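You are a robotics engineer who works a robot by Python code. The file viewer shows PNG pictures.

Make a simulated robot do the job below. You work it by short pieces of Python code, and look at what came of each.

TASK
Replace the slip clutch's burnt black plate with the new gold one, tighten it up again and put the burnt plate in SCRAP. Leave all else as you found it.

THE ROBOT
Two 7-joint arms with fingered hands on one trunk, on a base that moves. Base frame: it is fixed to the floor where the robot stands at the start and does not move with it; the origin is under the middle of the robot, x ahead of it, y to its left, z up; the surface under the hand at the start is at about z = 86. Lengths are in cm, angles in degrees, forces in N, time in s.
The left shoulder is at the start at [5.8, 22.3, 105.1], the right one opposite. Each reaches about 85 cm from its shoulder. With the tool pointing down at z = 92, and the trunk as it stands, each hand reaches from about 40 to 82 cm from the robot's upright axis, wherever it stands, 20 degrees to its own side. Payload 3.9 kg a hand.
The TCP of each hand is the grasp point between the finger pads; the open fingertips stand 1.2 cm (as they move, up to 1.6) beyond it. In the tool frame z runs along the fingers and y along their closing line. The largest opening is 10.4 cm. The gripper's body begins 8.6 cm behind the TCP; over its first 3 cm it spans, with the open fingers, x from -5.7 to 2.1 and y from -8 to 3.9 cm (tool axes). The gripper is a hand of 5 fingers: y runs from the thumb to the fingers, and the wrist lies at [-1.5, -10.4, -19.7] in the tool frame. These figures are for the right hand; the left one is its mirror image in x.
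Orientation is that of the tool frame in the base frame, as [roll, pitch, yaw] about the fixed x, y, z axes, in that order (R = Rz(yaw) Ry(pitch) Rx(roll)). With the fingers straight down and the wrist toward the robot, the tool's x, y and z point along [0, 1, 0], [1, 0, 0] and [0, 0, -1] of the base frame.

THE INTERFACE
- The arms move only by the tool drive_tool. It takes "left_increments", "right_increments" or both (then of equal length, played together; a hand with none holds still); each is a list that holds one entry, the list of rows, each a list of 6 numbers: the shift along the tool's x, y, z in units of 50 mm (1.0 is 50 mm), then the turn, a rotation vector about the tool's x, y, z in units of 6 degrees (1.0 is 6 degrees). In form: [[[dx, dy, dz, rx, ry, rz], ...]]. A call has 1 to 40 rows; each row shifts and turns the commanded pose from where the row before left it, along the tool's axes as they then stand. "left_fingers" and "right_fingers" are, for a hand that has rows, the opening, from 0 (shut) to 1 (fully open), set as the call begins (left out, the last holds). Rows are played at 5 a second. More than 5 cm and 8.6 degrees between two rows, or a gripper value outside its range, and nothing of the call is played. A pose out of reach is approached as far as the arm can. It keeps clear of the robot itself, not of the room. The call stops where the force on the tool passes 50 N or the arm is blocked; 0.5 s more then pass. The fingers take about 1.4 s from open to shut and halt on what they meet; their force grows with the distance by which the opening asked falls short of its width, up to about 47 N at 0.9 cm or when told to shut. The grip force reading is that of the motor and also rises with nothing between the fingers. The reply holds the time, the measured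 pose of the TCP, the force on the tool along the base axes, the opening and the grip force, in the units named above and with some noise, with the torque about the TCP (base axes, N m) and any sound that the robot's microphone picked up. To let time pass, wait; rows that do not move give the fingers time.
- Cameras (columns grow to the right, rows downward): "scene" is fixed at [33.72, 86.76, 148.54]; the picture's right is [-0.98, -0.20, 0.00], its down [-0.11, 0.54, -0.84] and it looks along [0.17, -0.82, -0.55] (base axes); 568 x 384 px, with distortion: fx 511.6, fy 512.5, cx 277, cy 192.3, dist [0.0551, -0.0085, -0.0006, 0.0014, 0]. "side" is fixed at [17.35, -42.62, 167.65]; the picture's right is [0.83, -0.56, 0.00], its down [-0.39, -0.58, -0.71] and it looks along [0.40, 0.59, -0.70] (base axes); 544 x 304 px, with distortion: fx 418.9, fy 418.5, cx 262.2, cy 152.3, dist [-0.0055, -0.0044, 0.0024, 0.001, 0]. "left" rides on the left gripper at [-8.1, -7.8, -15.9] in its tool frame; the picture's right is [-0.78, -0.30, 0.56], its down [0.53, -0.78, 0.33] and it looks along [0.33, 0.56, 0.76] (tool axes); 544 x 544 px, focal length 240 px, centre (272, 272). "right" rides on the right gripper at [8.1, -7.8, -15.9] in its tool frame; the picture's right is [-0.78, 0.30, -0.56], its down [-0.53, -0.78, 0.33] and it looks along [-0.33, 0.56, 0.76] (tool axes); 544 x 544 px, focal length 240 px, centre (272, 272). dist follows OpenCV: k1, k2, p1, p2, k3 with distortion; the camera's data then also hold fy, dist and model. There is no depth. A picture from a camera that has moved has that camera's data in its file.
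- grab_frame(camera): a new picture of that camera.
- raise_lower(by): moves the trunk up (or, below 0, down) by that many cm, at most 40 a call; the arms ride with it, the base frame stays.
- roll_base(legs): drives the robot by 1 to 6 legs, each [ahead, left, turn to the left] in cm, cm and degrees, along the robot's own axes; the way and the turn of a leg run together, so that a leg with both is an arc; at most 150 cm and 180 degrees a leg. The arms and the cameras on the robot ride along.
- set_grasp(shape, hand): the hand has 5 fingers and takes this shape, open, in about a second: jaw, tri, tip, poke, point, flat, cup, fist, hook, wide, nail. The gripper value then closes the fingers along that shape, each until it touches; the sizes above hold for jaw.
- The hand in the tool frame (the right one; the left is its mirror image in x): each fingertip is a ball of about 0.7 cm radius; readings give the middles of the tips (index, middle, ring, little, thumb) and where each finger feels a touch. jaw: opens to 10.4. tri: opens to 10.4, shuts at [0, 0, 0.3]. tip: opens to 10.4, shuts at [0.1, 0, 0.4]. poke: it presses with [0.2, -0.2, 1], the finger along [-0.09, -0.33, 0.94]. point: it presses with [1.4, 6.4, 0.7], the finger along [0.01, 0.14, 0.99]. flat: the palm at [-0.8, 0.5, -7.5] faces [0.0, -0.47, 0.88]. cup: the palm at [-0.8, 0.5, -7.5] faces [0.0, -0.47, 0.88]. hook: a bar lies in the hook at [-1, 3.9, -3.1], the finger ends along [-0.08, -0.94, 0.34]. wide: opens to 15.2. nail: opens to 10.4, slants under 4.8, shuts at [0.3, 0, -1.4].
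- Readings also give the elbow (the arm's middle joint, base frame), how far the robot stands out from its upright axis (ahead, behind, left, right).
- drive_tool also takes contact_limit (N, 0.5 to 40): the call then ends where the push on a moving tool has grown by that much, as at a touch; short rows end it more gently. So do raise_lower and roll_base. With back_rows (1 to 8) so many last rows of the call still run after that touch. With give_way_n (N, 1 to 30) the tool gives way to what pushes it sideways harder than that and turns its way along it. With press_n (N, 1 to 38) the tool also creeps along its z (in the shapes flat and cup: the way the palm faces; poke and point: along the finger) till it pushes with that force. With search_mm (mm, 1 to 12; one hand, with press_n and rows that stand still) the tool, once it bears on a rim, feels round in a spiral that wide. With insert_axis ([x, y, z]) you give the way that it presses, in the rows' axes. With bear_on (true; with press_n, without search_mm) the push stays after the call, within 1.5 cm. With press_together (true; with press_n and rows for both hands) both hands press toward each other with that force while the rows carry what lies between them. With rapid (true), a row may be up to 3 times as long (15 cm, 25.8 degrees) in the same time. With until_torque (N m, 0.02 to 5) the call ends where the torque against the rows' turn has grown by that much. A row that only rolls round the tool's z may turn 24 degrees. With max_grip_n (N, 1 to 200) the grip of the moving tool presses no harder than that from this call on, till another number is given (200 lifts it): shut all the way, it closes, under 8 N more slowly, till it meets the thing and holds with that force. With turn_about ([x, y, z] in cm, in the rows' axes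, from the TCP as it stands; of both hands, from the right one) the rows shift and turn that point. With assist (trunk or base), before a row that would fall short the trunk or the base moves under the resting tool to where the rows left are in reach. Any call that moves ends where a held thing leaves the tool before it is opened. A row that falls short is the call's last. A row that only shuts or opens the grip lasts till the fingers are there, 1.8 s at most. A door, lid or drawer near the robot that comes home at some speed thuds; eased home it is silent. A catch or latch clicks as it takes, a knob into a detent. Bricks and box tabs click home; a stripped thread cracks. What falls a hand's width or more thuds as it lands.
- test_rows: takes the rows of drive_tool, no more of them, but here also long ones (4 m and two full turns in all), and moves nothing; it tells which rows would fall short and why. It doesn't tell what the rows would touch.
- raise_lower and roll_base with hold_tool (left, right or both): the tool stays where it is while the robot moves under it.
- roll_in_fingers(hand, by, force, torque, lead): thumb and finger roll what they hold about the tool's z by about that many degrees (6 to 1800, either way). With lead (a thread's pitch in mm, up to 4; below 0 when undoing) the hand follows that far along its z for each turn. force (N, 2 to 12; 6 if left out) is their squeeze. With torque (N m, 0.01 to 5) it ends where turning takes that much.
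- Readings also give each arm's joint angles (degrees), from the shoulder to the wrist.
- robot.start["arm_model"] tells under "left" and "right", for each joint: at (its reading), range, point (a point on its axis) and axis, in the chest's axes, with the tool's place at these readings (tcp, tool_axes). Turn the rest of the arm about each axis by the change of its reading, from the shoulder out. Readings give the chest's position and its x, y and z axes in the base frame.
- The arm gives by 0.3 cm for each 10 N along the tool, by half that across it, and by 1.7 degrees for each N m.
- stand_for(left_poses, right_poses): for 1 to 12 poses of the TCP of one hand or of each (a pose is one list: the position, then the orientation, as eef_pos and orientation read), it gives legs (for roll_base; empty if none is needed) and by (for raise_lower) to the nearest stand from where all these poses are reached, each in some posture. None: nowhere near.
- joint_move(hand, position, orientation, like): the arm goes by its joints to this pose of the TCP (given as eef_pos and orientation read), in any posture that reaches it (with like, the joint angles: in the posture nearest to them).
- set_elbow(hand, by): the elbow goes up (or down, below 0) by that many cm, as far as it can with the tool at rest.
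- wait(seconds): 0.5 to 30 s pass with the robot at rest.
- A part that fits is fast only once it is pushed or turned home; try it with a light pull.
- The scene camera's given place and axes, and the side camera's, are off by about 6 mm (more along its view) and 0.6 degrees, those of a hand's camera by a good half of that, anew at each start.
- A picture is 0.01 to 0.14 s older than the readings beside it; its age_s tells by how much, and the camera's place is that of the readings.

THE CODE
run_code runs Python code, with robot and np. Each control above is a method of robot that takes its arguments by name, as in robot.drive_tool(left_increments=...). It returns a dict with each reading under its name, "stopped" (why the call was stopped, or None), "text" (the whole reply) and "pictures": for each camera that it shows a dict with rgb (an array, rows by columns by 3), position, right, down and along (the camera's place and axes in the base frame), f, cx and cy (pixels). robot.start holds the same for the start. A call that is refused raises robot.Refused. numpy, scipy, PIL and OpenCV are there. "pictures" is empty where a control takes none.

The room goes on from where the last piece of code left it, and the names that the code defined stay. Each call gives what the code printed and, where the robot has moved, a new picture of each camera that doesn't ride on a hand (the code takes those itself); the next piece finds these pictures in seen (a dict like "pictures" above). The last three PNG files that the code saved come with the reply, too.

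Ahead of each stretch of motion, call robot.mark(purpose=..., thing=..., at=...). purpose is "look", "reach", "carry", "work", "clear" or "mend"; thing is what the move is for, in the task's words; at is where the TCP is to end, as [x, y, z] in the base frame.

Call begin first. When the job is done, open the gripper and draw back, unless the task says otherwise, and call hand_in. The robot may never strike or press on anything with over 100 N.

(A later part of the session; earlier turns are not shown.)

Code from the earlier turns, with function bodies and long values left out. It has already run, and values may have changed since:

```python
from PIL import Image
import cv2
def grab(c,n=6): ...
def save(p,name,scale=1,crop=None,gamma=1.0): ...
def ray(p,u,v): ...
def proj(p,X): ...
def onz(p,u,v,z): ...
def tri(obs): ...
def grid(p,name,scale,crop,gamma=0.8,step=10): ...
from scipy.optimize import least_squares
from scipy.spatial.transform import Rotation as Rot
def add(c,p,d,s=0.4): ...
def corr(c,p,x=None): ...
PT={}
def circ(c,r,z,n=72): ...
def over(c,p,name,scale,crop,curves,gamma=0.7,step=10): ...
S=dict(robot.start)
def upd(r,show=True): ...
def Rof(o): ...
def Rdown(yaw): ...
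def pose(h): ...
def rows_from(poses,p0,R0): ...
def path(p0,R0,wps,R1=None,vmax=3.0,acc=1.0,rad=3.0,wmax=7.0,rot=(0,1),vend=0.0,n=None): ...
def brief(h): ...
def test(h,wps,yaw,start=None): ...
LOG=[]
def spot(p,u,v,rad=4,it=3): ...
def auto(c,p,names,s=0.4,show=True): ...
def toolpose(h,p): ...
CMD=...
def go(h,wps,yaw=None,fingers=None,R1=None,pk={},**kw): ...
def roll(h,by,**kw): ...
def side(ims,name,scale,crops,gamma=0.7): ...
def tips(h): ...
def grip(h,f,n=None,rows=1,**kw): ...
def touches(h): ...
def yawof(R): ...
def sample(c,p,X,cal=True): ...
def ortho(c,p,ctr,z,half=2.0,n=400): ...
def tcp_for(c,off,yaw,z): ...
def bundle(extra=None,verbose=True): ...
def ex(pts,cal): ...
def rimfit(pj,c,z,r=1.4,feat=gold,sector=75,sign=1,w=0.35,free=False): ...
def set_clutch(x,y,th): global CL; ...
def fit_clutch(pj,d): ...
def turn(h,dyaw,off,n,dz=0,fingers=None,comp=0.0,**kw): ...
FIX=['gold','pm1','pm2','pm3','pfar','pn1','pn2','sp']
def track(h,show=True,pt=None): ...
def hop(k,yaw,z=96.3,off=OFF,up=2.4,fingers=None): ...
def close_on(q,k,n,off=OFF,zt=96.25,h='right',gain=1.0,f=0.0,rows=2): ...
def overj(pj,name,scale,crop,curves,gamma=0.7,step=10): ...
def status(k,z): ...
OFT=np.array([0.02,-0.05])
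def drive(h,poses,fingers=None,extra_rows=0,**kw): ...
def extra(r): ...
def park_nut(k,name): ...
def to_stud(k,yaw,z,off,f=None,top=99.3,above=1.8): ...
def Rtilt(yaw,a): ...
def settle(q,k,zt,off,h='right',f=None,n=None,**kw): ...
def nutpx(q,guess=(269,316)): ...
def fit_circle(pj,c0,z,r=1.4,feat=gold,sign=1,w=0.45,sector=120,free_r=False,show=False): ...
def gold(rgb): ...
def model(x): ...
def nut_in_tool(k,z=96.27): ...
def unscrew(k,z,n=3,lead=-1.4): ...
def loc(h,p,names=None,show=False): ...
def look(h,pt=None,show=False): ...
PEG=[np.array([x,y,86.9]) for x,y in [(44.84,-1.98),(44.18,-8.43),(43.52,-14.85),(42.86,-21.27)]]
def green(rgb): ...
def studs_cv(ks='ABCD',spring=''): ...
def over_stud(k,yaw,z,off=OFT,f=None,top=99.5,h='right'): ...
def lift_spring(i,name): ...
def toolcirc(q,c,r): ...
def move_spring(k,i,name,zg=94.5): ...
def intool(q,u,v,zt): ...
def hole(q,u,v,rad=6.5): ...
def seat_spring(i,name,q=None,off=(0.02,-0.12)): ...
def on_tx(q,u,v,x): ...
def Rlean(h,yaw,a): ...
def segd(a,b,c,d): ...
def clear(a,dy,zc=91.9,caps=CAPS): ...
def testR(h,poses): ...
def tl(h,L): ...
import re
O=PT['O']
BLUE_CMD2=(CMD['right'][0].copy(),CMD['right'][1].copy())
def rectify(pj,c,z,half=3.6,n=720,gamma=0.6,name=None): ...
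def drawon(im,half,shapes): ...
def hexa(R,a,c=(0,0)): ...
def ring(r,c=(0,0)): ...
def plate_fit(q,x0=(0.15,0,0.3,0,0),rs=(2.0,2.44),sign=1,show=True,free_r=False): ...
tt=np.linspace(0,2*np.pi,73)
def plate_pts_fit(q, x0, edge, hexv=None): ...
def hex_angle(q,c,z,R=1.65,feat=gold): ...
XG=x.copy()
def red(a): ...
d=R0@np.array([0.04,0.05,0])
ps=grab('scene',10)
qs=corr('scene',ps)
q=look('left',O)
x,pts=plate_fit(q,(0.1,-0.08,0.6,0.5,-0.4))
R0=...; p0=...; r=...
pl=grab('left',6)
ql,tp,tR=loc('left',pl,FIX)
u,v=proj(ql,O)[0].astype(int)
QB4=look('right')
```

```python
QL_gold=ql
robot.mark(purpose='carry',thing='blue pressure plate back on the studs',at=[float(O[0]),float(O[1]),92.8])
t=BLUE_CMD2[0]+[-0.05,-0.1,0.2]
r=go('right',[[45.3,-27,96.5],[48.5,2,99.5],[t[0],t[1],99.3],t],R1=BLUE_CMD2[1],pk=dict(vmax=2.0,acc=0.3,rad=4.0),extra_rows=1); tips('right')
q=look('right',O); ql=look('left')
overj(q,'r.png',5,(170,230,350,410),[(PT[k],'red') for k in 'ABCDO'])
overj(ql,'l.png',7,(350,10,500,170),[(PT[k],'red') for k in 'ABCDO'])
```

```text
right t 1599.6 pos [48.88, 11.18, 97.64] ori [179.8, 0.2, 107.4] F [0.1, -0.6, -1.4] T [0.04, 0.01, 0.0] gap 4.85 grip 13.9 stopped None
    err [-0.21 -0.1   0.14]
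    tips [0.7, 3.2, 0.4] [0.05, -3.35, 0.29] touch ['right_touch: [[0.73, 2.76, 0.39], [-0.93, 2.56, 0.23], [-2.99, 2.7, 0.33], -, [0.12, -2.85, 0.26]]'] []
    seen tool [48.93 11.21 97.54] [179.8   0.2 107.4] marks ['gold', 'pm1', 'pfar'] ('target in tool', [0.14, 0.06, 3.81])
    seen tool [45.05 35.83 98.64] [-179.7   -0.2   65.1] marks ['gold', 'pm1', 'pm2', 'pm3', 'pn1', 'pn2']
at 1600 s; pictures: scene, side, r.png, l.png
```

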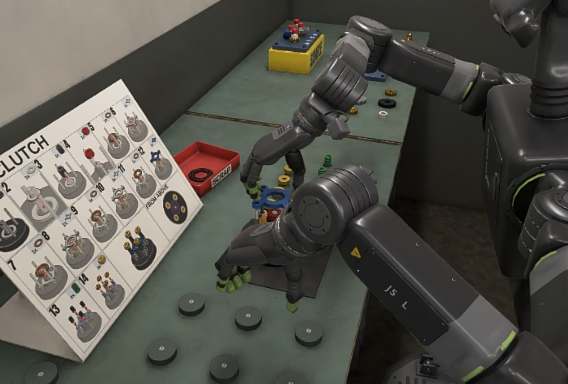

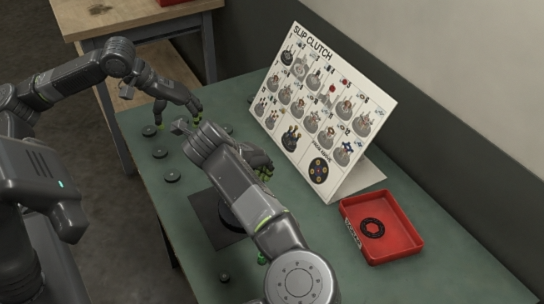

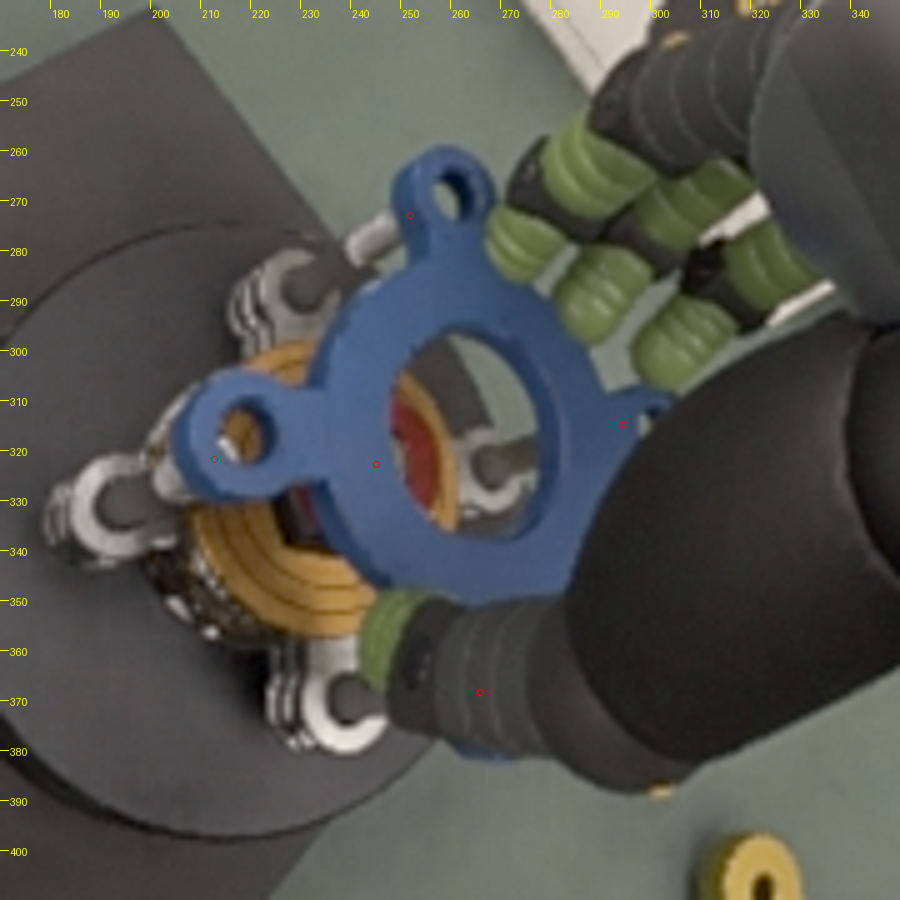

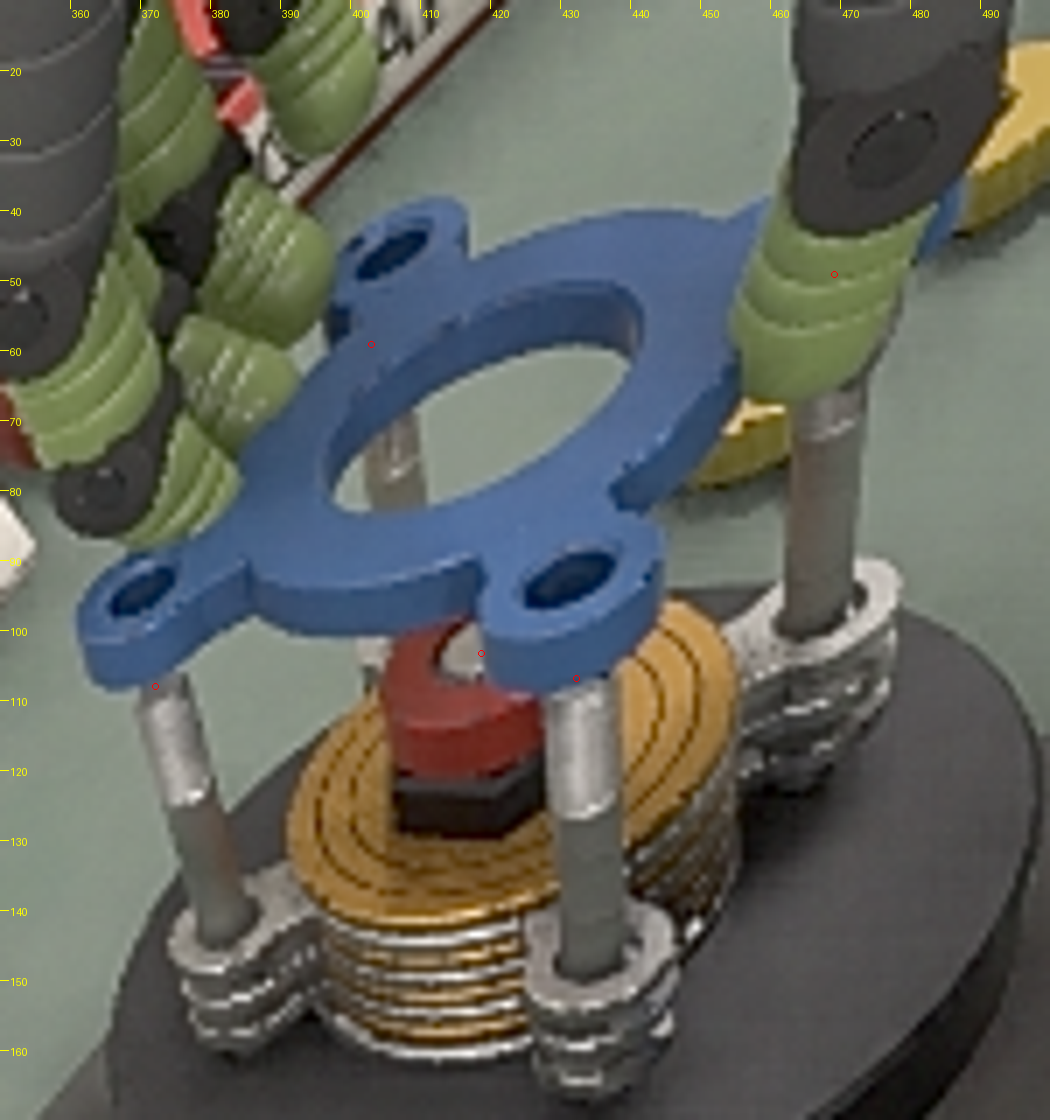

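```python
print(S['clock'],S['right_eef_pos'],S['right_grasp_force'],CMD['right'][0])
q=look('right',O); ql=look('left')
def blue(a): return a[...,2]-(a[...,0]+a[...,1])/2
def bluemodel(x,P):
    R=Rot.from_euler('zxy',[x[5],x[3],x[4]],degrees=True).as_matrix(); return x[:3]+np.atleast_2d(P)@R.T
EAR={k:np.array([4*np.cos(np.radians(a)),4*np.sin(np.radians(a)),0]) for k,a in zip('ADCB',(0,90,180,270))}
def blue_fit(obs,z0):
    f=lambda x: np.concatenate([proj(p,bluemodel(x,EAR[k]))[0]-uv for p,k,uv in obs])
    s=least_squares(f,np.array([O[0],O[1],z0,0,0,CL[2]])); print('blue',np.round(s.x,2),'res',np.round(s.fun,1))
    for k in 'ABCD': print('   ',k,np.round(bluemodel(s.x,EAR[k])[0]-PT[k],2))
    return s.x
obs=[(ql,'A',(370.4,94.4)),(ql,'D',(431.6,92.6)),(ql,'B',(406.0,46.0)),(q,'A',(260.4,268.8)),(q,'D',(219.2,316.0))]
xb=blue_fit(obs,97.3)
def blue_cv(x):
    t=np.linspace(0,2*np.pi,49); C=np.stack([np.cos(t),np.sin(t),0*t],1); out=[(bluemodel(x,C*1.72),'yellow'),(bluemodel(x,C*2.9),'yellow')]
    for k in EAR: out+=[(bluemodel(x,EAR[k]+C*0.47),'yellow'),(bluemodel(x,EAR[k]+C*0.85),'yellow')]
    return out
overj(q,'r.png',8,(195,250,315,370),blue_cv(xb))
overj(ql,'l.png',8,(355,25,490,135),blue_cv(xb)+[(PT[k],'red') for k in 'ABCDO'])
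```

```text
1599.6 [48.88, 11.18, 97.64] 13.9 [49.08604379 11.28092085 97.49884099]
    seen tool [48.93 11.21 97.55] [179.8   0.2 107.4] marks ['gold', 'pm1', 'pfar'] ('target in tool', [0.14, 0.06, 3.82])
    seen tool [45.05 35.83 98.64] [-179.7   -0.2   65.1] marks ['gold', 'pm1', 'pm2', 'pm3', 'pn1', 'pn2'] 
blue [48.74 11.39 97.45  2.98  1.78 46.07] res [-0.3  0.2 -0.6 -0.4  0.  -0.   0.3  0.2 -0.5  0.6]
    A [-0.07 -0.11  1.41]
    B [-0.39 -0.12  1.11]
    C [-0.4   0.19  1.28]
    D [-0.08  0.2   1.58]
at 1600 s; pictures: r.png, l.png
```

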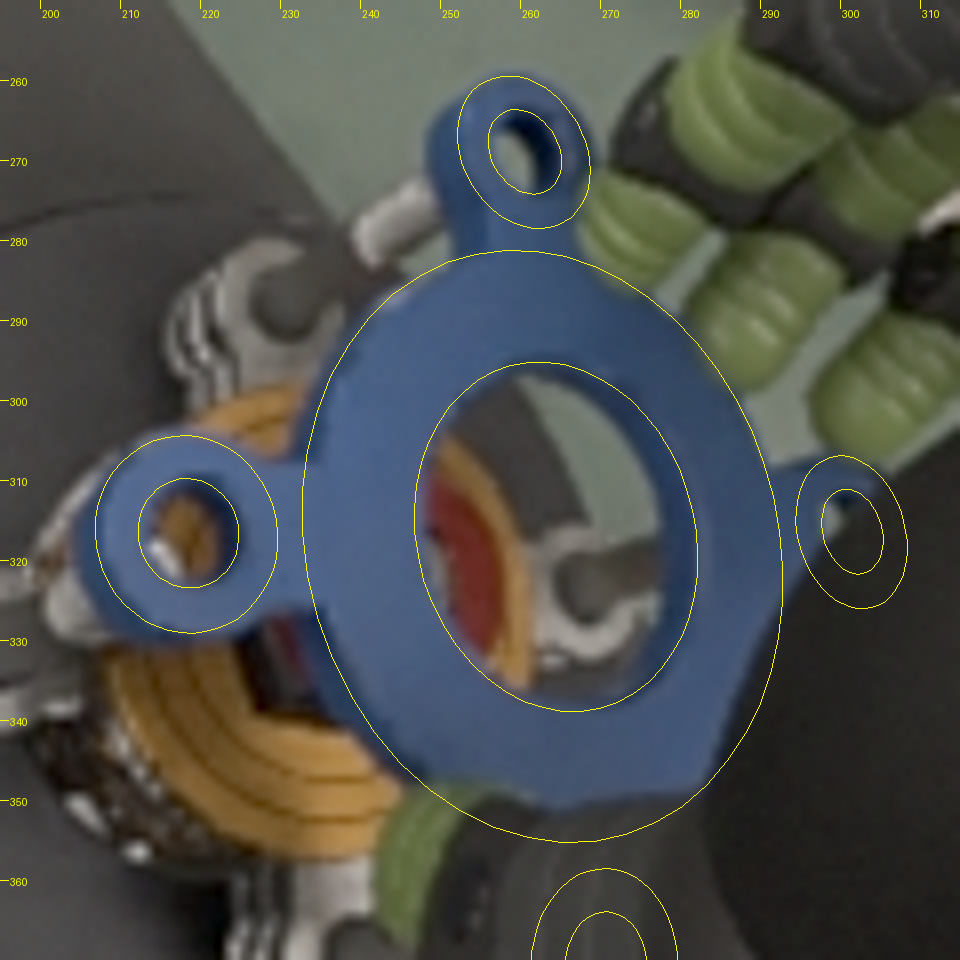

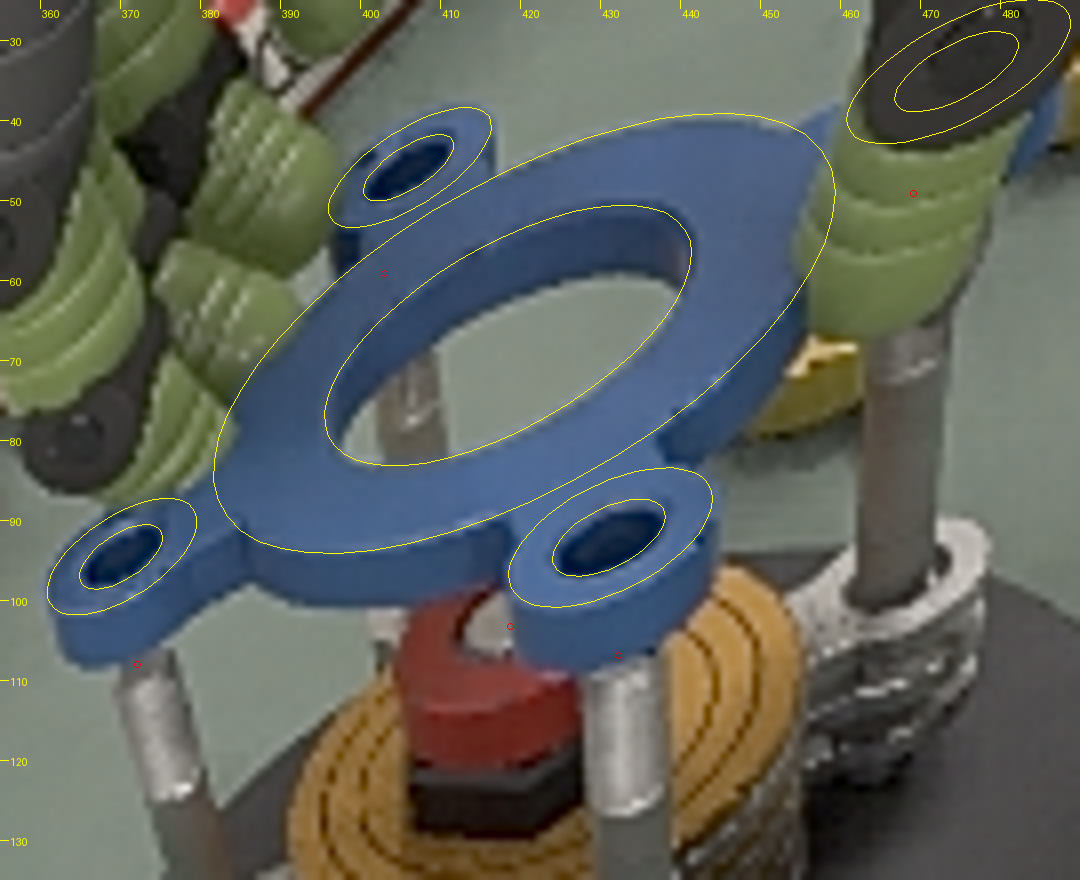

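```python
def blue_to(xb,ztop,n=4,**kw):
    Rb=Rot.from_euler('zxy',[xb[5],xb[3],xb[4]],degrees=True).as_matrix(); Rt=Rot.from_euler('z',CL[2],degrees=True).as_matrix()
    D=Rt@Rb.T; p0,R0=CMD['right']; off=pose('right')[0]-xb[:3]
    p1=p0+(np.array([O[0],O[1],ztop])-xb[:3])+(D@off-off)
    return go('right',[p1],R1=D@R0,pk=dict(n=n,vmax=0.3,acc=0.3),**kw)
def dark_centre(p,X,r=0.62):
    t=np.linspace(-r,r,41); gx,gy=np.meshgrid(t,t); m=gx**2+gy**2<r*r; c=np.array(X,float)
    for it in range(4):
        P=np.stack([c[0]+gx,c[1]+gy,np.full(gx.shape,c[2])],-1); a=sample(None,p,P,False)[...,2]
        w=np.clip(np.percentile(a[m],85)*0.85-a,0,None)*m; c[:2]+=[(w*gx).sum()/w.sum(),(w*gy).sum()/w.sum()]
    return proj(p,c)[0]
print([np.round(dark_centre(ql,bluemodel(xb,EAR[k])[0]),1) for k in 'ADB'])
r=blue_to(xb,97.0,contact_limit=3,extra_rows=1); tips('right')
q=look('right',O); ql=look('left')
x0=np.array([O[0],O[1],97.0,0,0,CL[2]])
print([np.round(dark_centre(ql,bluemodel(x0,EAR[k])[0]),1) for k in 'ADB'],[np.round(proj(ql,bluemodel(x0,EAR[k]))[0],1) for k in 'ADB'])
overj(q,'r.png',8,(195,250,315,370),blue_cv(x0))
overj(ql,'l.png',8,(355,25,490,135),blue_cv(x0)+[(PT[k],'red') for k in 'ABCDO'])
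```

```text
[array([370.4,  94.6]), array([431.3,  92.9]), array([405.8,  46.5])]
right t 1600.8 pos [49.36, 11.19, 97.3] ori [179.1, 3.4, 110.3] F [0.0, -0.7, -2.0] T [0.02, 0.01, -0.05] gap 4.91 grip 15.5 stopped None
    err [ 0.03 -0.07  0.23]
    tips [0.7, 3.2, 0.4] [0.05, -3.35, 0.29] touch ['right_touch: [[0.66, 2.78, 0.39], [-0.87, 2.64, 0.3], [-3.04, 2.73, 0.38], -, [0.11, -2.91, 0.29]]'] []
    seen tool [49.15 11.25 97.23] [179.1   3.5 110.2] marks ['gold', 'pfar'] ('target in tool', [0.37, -0.19, 3.48])
    seen tool [45.05 35.83 98.64] [-179.7   -0.2   65.1] marks ['gold', 'pm1', 'pm2', 'pm3', 'pn1', 'pn2'] 
[array([369.6, 100. ]), array([431.3,  97.3]), array([401.1,  50.1])] [array([370. , 100.3]), array([431.9,  97.6]), array([401.8,  49.9])]
at 1601 s; pictures: scene, side, r.png, l.png
```

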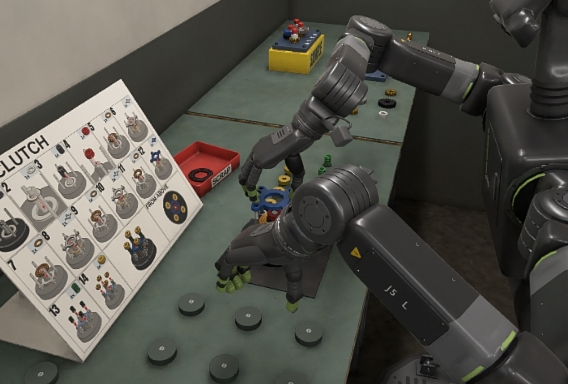

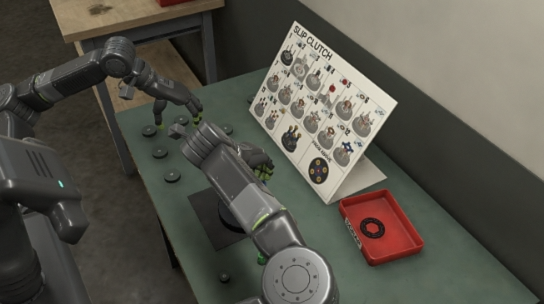

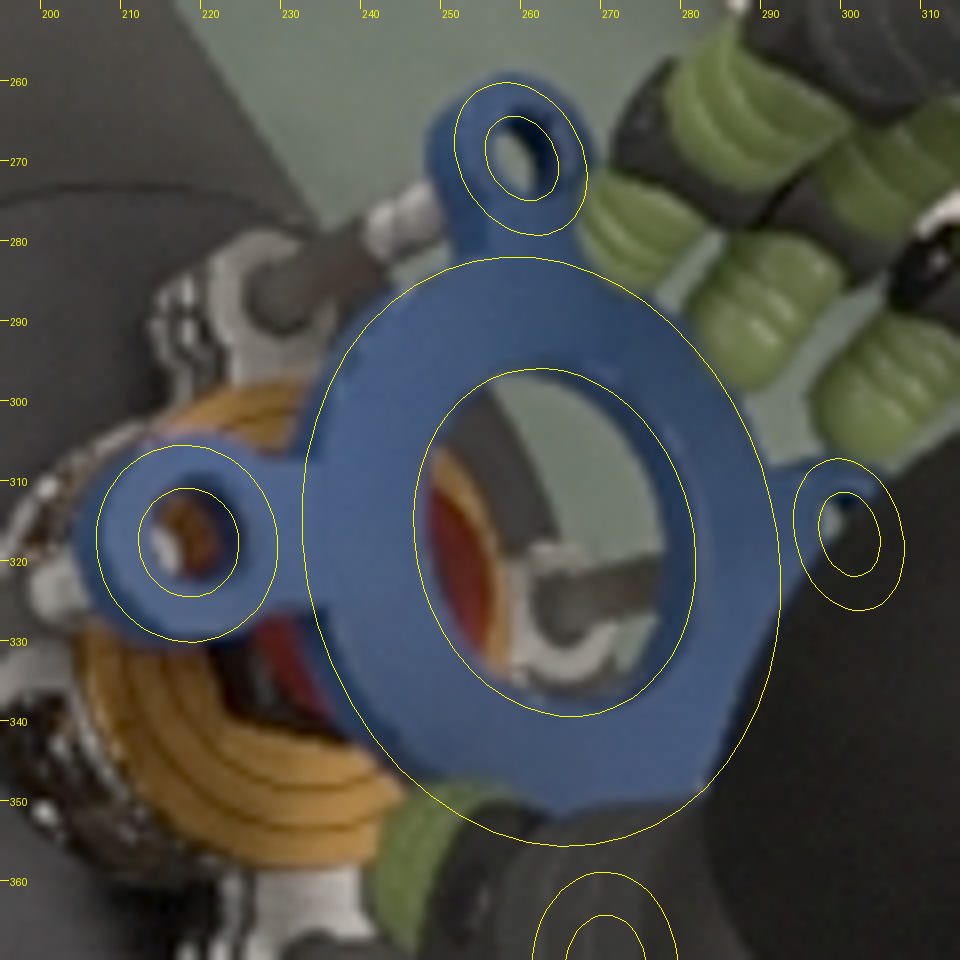

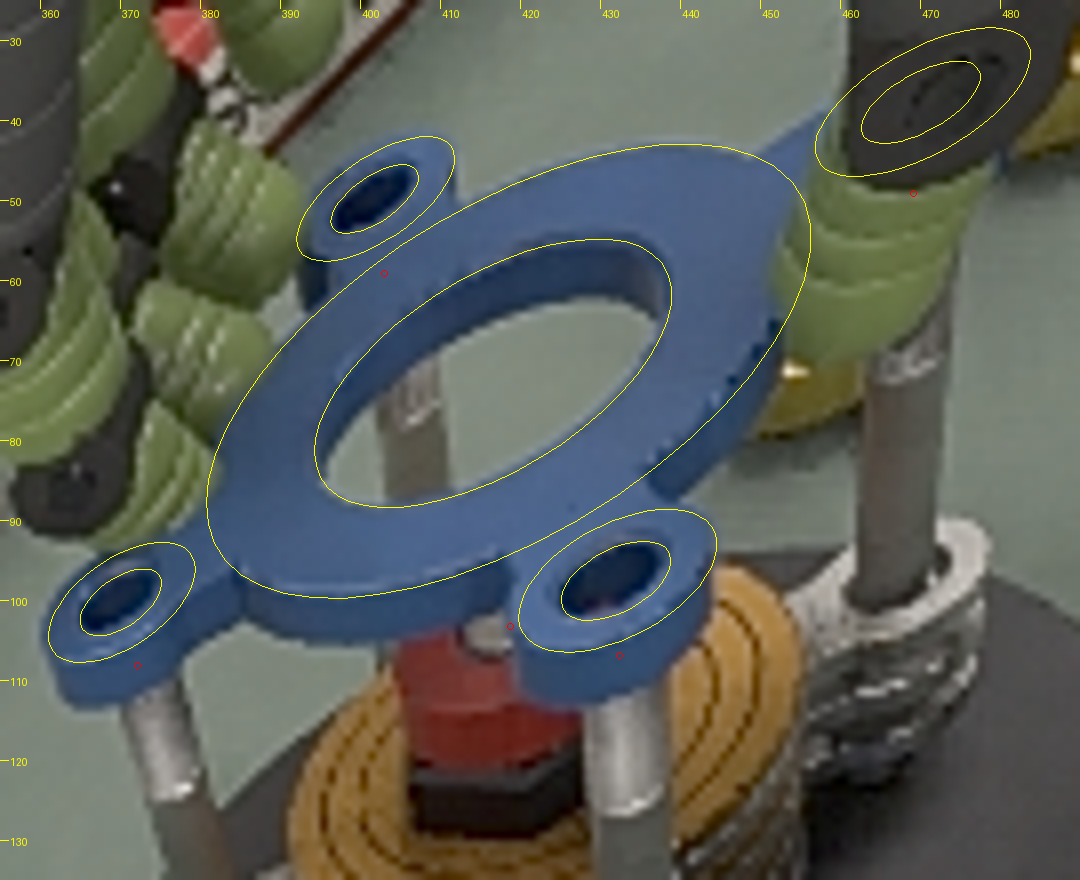

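```python
p0,R0=CMD['right']
r=go('right',[p0+[-0.04,0,-0.2],p0+[-0.04,0,-1.3]],pk=dict(vmax=0.17,acc=0.12,rad=0.1,vend=0.15),contact_limit=3.5); tips('right')
if not r['stopped']:
    r=go('right',[p0+[-0.04,0,-4.75]],pk=dict(vmax=0.3,acc=0.25,vend=0.1),contact_limit=4.5); tips('right')
q=look('right',O); ql=look('left')
x0=np.array([O[0],O[1],S['right_eef_pos'][2]-0.24,0,0,CL[2]])
overj(q,'r.png',6,(185,240,335,390),blue_cv(x0))
overj(ql,'l.png',7,(350,40,500,170),blue_cv(x0)+[(PT[k],'red') for k in 'ABCDO'])
```

```text
right t 1602.8 pos [49.22, 11.3, 95.83] ori [179.2, 3.4, 110.3] F [-0.2, 0.6, -1.4] T [-0.01, 0.01, -0.03] gap 4.91 grip 14.9 stopped None
    err [-0.07  0.04  0.06]
    tips [0.7, 3.2, 0.4] [0.0, -3.38, 0.36] touch ['right_touch: [[0.62, 2.78, 0.41], [-0.84, 2.61, 0.27], [-3.04, 2.74, 0.43], -, [-0.06, -2.9, 0.31]]'] []
right t 1605.8 pos [49.28, 11.27, 92.84] ori [179.2, 3.4, 110.3] F [-1.9, -0.7, -0.1] T [-0.04, 0.0, -0.01] gap 4.91 grip 15.0 stopped stopped in row 12 (right hand): the force on the tool changed by as much as was asked; the commanded pose now lies on the row's line, as far along as the tool got
    tips [0.64, 3.21, 0.42] [0.0, -3.38, 0.36] touch ['right_touch: [[0.56, 2.73, 0.39], [-0.89, 2.62, 0.32], [-3.01, 2.63, 0.3], -, [0.09, -2.88, 0.34]]'] []
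    seen tool [49.19 11.32 92.82] [179.1   3.5 110.1] marks ['gold', 'pfar'] ('target in tool', [0.05, -0.19, -0.91])
    seen tool [45.05 35.85 98.61] [-179.7   -0.2   65.1] marks ['gold', 'pm1', 'pm2', 'pm3', 'pn1', 'pn2']
at 1606 s; pictures: scene, side, r.png, l.png
```

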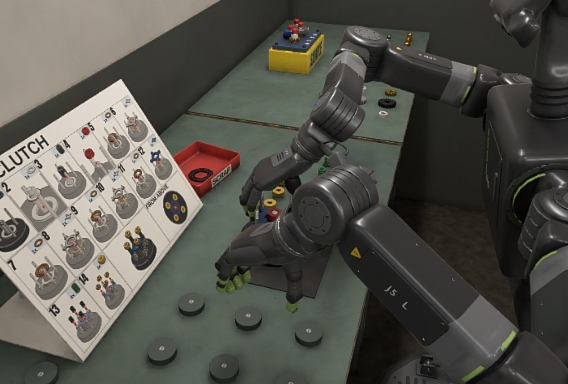

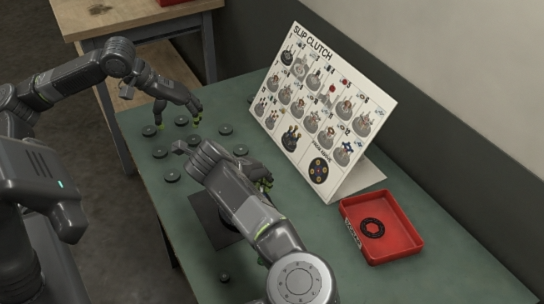

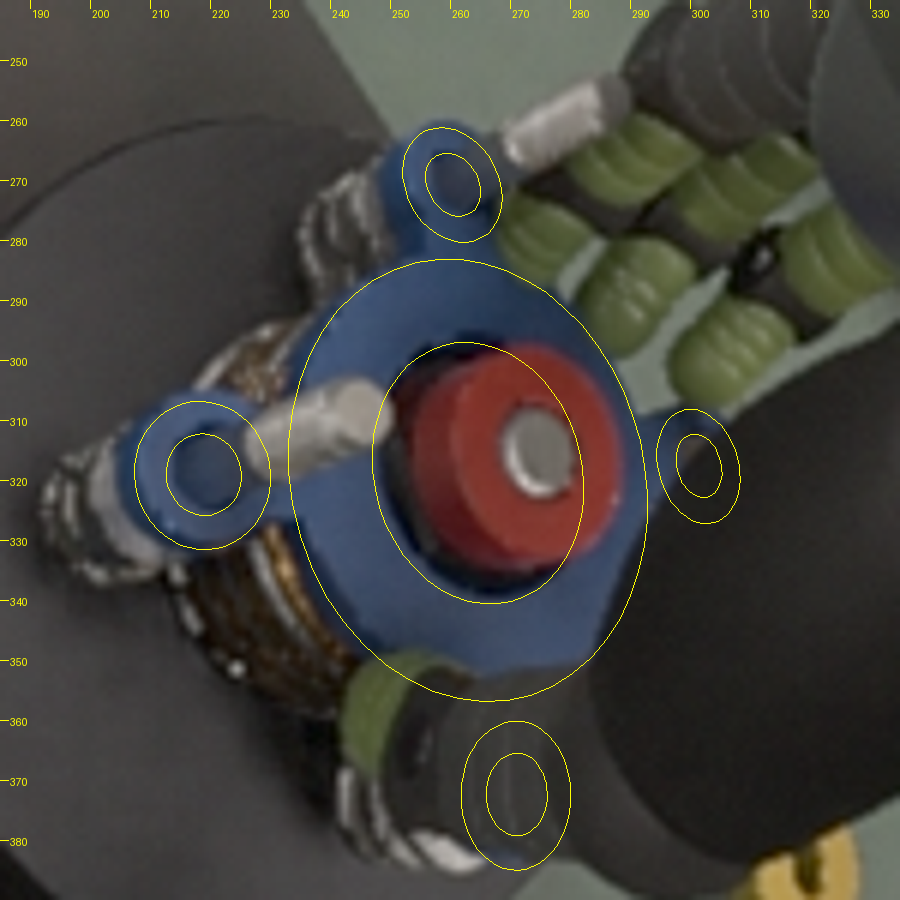

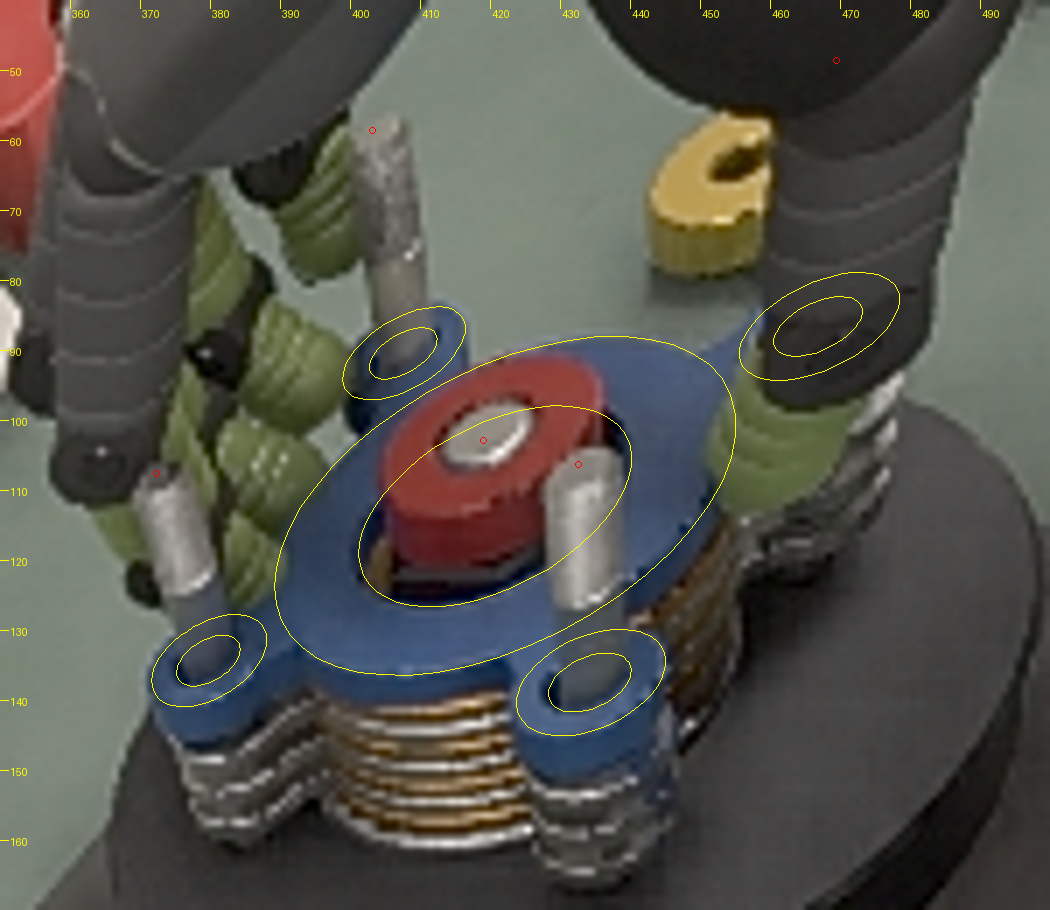

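```python
robot.mark(purpose='clear',thing='blue pressure plate on the stack',at=[49.2,11.3,98.5])
r=grip('right',0.68,rows=1)
p0,R0=CMD['right']
r=go('right',[p0+[0,0,5.7]],R1=Rdown(107.2),pk=dict(vmax=0.5,acc=0.3,rot=(0.0,0.6)),contact_limit=6)
ql=look('left'); x0=np.array([O[0],O[1],92.6,0,0,CL[2]])
overj(ql,'l.png',7,(350,40,500,170),blue_cv(x0)+[(PT[k],'red') for k in 'ABCDO'])
def spring_on_peg(q,i): return fit_circle(q,PEG[i],88.4,r=0.83,feat=green,w=0.3,sector=85,show=True)
if not r['stopped']:
    robot.mark(purpose='reach',thing='first green spring on its peg',at=[float(PEG[0][0]),float(PEG[0][1]),88.1])
    r=upd(robot.set_grasp(shape='tip',hand='right'))
    p0=CMD['right'][0]; t=tcp_for(PEG[0],OFT,105,90.5)
    r=go('right',[[t[0]+0.8,t[1]+2.5,98.3],t],105,fingers=0.30,pk=dict(vmax=2.2,acc=0.5,rad=4.0),extra_rows=1); tips('right')
    q=look('right',PEG[0]); X=spring_on_peg(q,0)
    overj(q,'r.png',7,(200,255,330,385),[(circ(X,0.83,88.4),'red'),(circ(PEG[0],0.83,88.4),'yellow')])
```

```text
right t 1607.3 pos [49.26, 11.35, 92.89] ori [179.2, 3.4, 110.3] F [0.2, 0.5, -0.3] T [0.02, -0.02, 0.0] gap 7.1 grip 0.2 stopped None
    err [-0.03  0.09  0.05]
    tips [0.6, 4.31, 0.37] [-0.07, -4.38, 0.31] touch [] ['right_mean force: [-0.11, -0.61, 0.23]']
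right t 1610.3 pos [49.24, 11.35, 98.52] ori [179.6, 0.5, 107.4] F [-0.5, -1.2, -0.4] T [0.0, 0.05, -0.01] gap 7.04 grip 0.1 stopped None
    err [-0.05  0.09 -0.02]
    seen tool [45.05 35.84 98.63] [-179.8   -0.2   65.1] marks ['gold', 'pm1', 'pm2', 'pm3', 'pn1', 'pn2'] 
right t 1614.5 pos [44.99, -2.08, 90.58] ori [180.0, 0.4, 105.4] F [0.2, 0.3, 0.2] T [0.0, 0.01, -0.04] gap 3.13 grip 0.0 stopped None
    err [ 0.1  -0.09  0.08]
    tips [0.01, 2.33, 0.42] [0.09, -2.42, 0.34] touch [] []
    seen tool [44.8  -2.06 90.51] [179.7   0.4 105.4] marks ['sp'] ('target in tool', [0.09, 0.05, 3.61])
   circle [44.83 -2.  ] n 41 rms 0.005 dr 0.0
at 1614 s; pictures: scene, side, l.png, r.png
```

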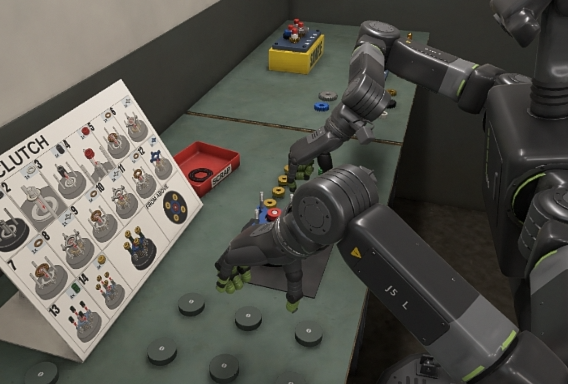

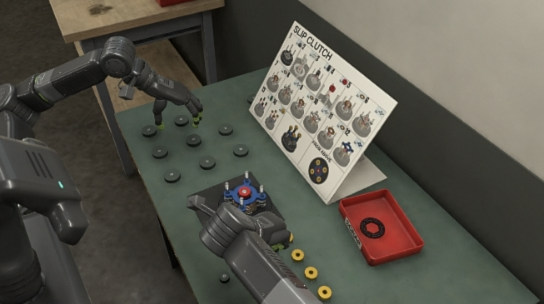

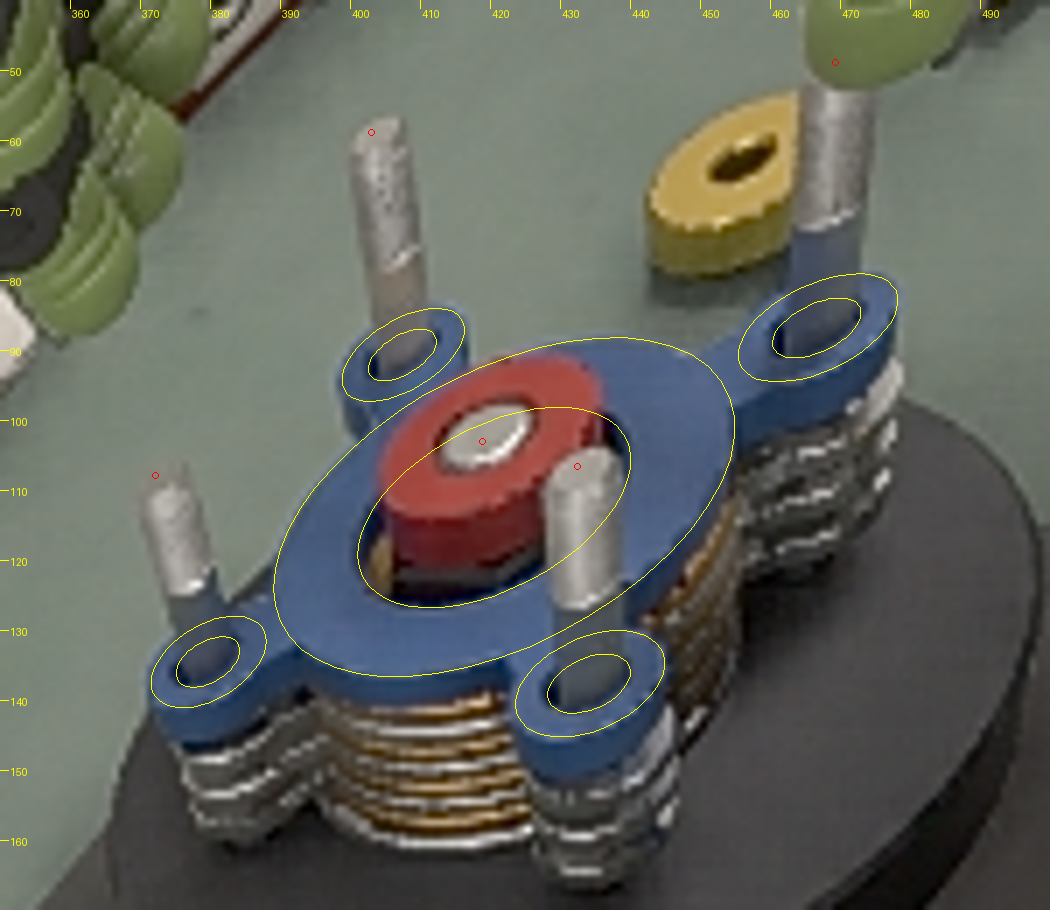

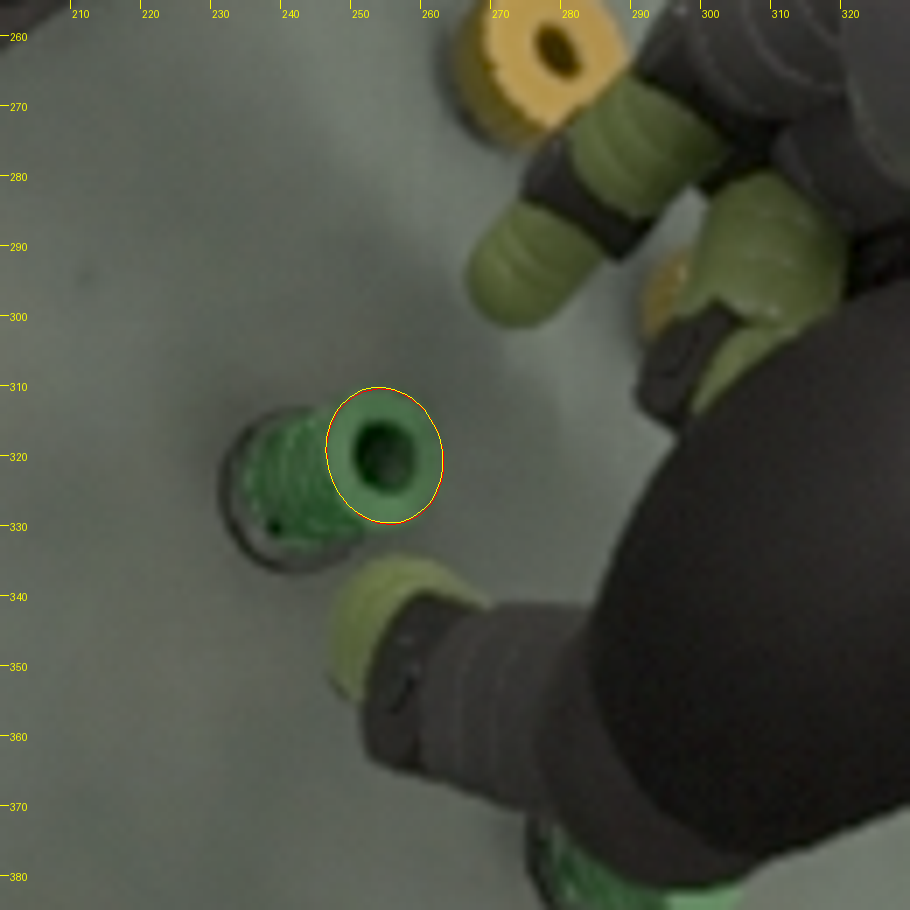

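```python
def take_spring(q,X,k,name):
    r=settle(q,X,88.15,(0.03,-0.08))
    q=look('right',X)
    r=close_on(q,X,7,off=(0.03,-0.08),zt=88.15,f=0.0,rows=2)
    if S['right_grasp_force']<4 or not 0.8<S['right_finger_gap']<1.9: print('no grip'); return None
    robot.mark(purpose='carry',thing=name+' onto its stud',at=[float(PT[k][0]),float(PT[k][1]),94.6])
    p0=CMD['right'][0]
    r=go('right',[p0+[0,0,1.3]],pk=dict(vmax=0.5,acc=0.3,vend=0.4),contact_limit=6)
    if r['stopped']: return None
    p0=CMD['right'][0]; t=tcp_for(PT[k],(0.05,-0.12),105,98.7)
    r=go('right',[p0+[0,0,7.5],[p0[0]*0.5+t[0]*0.5,min(p0[1]+6,3.5),100.2],[t[0],t[1],100.2],t],105,pk=dict(vmax=2.2,acc=0.5,rad=3.0),extra_rows=1); tips('right')
    return look('right',PT[k])
def cyl_cv(top,ax,r=0.83,L=2.25):
    ax=np.array([ax[0],ax[1],1.0]); ax/=np.linalg.norm(ax); u=np.cross(ax,[0,1,0]); u/=np.linalg.norm(u); v=np.cross(ax,u)
    t=np.linspace(0,2*np.pi,49)[:,None]; C=r*(np.cos(t)*u+np.sin(t)*v); return top+C,top-ax*L+C,top-ax*L
from scipy.spatial import ConvexHull
def spring_fit(views,top0):
    data=[]
    for p in views:
        uv=proj(p,np.vstack(cyl_cv(top0,(0,0))[:2])); lo=np.clip(np.floor(uv.min(0)-7).astype(int),0,543); hi=np.clip(np.ceil(uv.max(0)+7).astype(int),0,543)
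        a=p['rgb'][lo[1]:hi[1],lo[0]:hi[0]].astype(float); m=a.mean(-1)+10
        g=np.clip(((a[...,1]-a[...,0])/m-0.16)/0.14,0,1)*(a[...,1]>a[...,2]+4)
        fing=((a[...,0]-a[...,2])/m>0.1)&(a[...,1]>a[...,0])|((a.max(-1)<62)&(g<0.3))
        fing=cv2.dilate(fing.astype(np.uint8),np.ones((3,3),np.uint8))>0
        yy,xx=np.mgrid[lo[1]:hi[1],lo[0]:hi[0]]; data.append((p,np.stack([xx+.5,yy+.5],-1)[~fing],g[~fing]))
    def f(x):
        T,B,_=cyl_cv(x[:3],x[3:]); e=[]
        for p,P,g in data:
            H=ConvexHull(proj(p,np.vstack([T,B]))).equations; d=(P@H[:,:2].T+H[:,2]).max(1)
            e.append(1/(1+np.exp(np.clip(d/0.45,-30,30)))-g)
        return np.concatenate(e+[x[3:]*3])
    s=least_squares(f,np.r_[top0,0,0],diff_step=None,x_scale=[.1,.1,.1,.05,.05],loss='soft_l1',f_scale=0.3)
    return s.x
def see_spring(k,q=None):
    q=q or look('right',PT[k]); ql=look('left')
    x=spring_fit([q,ql],q['tp']+q['tR']@[0.05,-0.12,-0.25]); T,B,b=cyl_cv(x[:3],x[3:])
    print('   spring top',np.round(x[:3]-PT[k],2),'bottom',np.round(b-PT[k],2),'tilt',np.round(np.degrees(x[3:]),1))
    W=Image.new('RGB',(1120,560))
    for i,p in enumerate((q,ql)):
        u,v=proj(p,x[:3]-[0,0,1.5])[0].astype(int); u=np.clip(u,35,509); v=np.clip(v,35,509)
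        overj(p,'t.png',8,(u-35,v-35,u+35,v+35),[(T,'red'),(B,'red'),(PT[k],'cyan')]); W.paste(Image.open('t.png'),(560*i,0))
    W.save('w.png'); return x,b
q=take_spring(q,X,'A','first green spring')
if q: xs,b=see_spring('A',q)
```

```text
right t 1616.0 pos [45.11, -1.84, 88.07] ori [180.0, 0.4, 105.4] F [-0.3, -0.5, 0.6] T [-0.01, 0.01, 0.0] gap 3.13 grip 0.1 stopped None
    err [ 0.1   0.09 -0.07]
    seen tool [44.92 -1.94 87.99] [179.9   0.5 105.4] marks ['sp'] ('target in tool', [-0.04, -0.1, -0.41])
right t 1617.1 pos [45.1, -2.03, 88.34] ori [179.9, 0.4, 105.4] F [0.4, 0.2, 0.1] T [-0.01, -0.04, -0.02] gap 0.69 grip 7.1 stopped None
    err [ 0.08 -0.03  0.04]
    tips [0.09, 0.95, 0.46] [0.04, -1.71, 0.26] touch ['right_touch: [[0.07, 0.55, 0.52], -, -, -, [0.04, -1.05, 0.33]]'] ['right_mean force: [0.05, 0.34, 0.42]']
no grip
at 1617 s; pictures: scene, side
```

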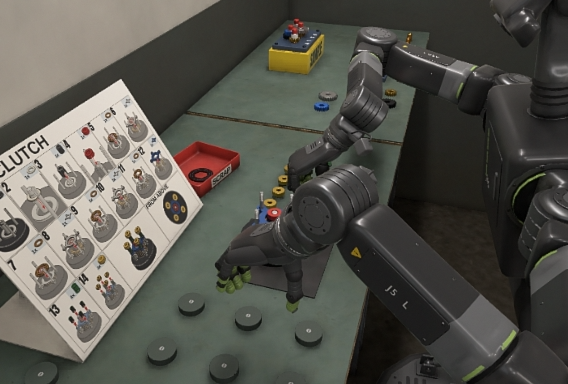

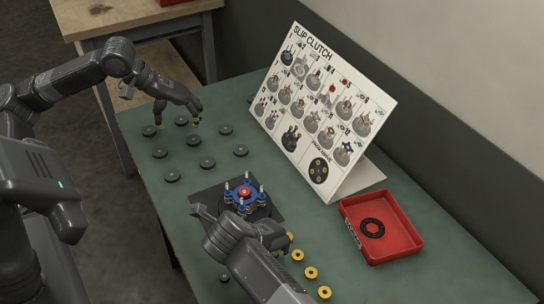

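```python
q=look('right',X)
X2=spring_on_peg(q,0); print(np.round(q['tR'].T@(X2-q['tp']),2))
overj(q,'r.png',8,(215,260,325,370),[(circ(X2,0.83,88.4),'red'),(circ(PEG[0],0.83,88.4),'yellow')])
for t in LOG:
    if 'right_shape: tip' in t:
        g=float(re.findall(r'right_finger_gap: (.*)',t)[0]); f=float(re.findall(r'right_grasp_force: (.*)',t)[0])
        if 4<f<9 and g<1.9: print(g,f,re.findall(r'right_fingertips: \[(\[.*?\]).*(\[.*?\])\]',t)[0],end=' | ')
```

```text
seen tool [44.95 -2.04 88.13] [179.8   0.3 105.3] marks ['sp'] ('target in tool', [0.07, -0.1, -0.27])
   circle [44.69 -2.03] n 27 rms 0.015 dr 0.0
[ 0.07 -0.25 -0.27]
1.05 7.0 ('[0.12, 1.12, 0.38]', '[-0.02, -1.42, 0.31]') | 1.05 7.5 ('[0.12, 1.12, 0.38]', '[0.05, -1.39, 0.31]') | 1.05 6.7 ('[0.12, 1.12, 0.38]', '[0.05, -1.39, 0.31]') | 1.05 7.3 ('[0.12, 1.12, 0.38]', '[0.05, -1.39, 0.31]') | 0.77 6.9 ('[0.1, 1.17, 0.51]', '[0.09, -1.44, 0.3]') | 0.86 6.9 ('[0.04, 1.0, 0.34]', '[0.02, -1.52, 0.32]') | 0.84 6.7 ('[0.18, 0.96, 0.47]', '[0.09, -1.41, 0.31]') | 0.87 7.0 ('[0.18, 0.96, 0.47]', '[0.12, -1.51, 0.3]') | 0.95 6.4 ('[0.07, 1.09, 0.51]', '[-0.04, -1.37, 0.29]') | 1.01 6.4 ('[0.03, 1.12, 0.4]', '[-0.04, -1.37, 0.29]') | 1.02 6.6 ('[0.03, 1.12, 0.4]', '[-0.04, -1.37, 0.29]') | 1.04 6.3 ('[0.03, 1.12, 0.4]', '[-0.04, -1.37, 0.29]') | 1.04 7.1 ('[0.03, 1.12, 0.4]', '[-0.04, -1.37, 0.29]') | 1.05 6.9 ('[0.03, 1.12, 0.4]', '[-0.04, -1.37, 0.29]') | 0.61 7.0 ('[0.22, 0.89, 0.52]', '[0.01, -1.57, 0.28]') | 0.62 7.4 ('[0.08, 1.03, 0.51]', '[0.24, -1.47, 0.33]') | 0.61 7.0 ('[0.08, 1.03, 0.51]', '[0.16, -1.51, 0.3]') | 0.61 7.3 ('[0.08, 1.03, 0.51]', '[0.16, -1.51, 0.3]') | 0.69 7.1 ('[0.09, 0.95, 0.46]', '[0.04, -1.71, 0.26]') |
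at 1617 s; pictures: r.png
```

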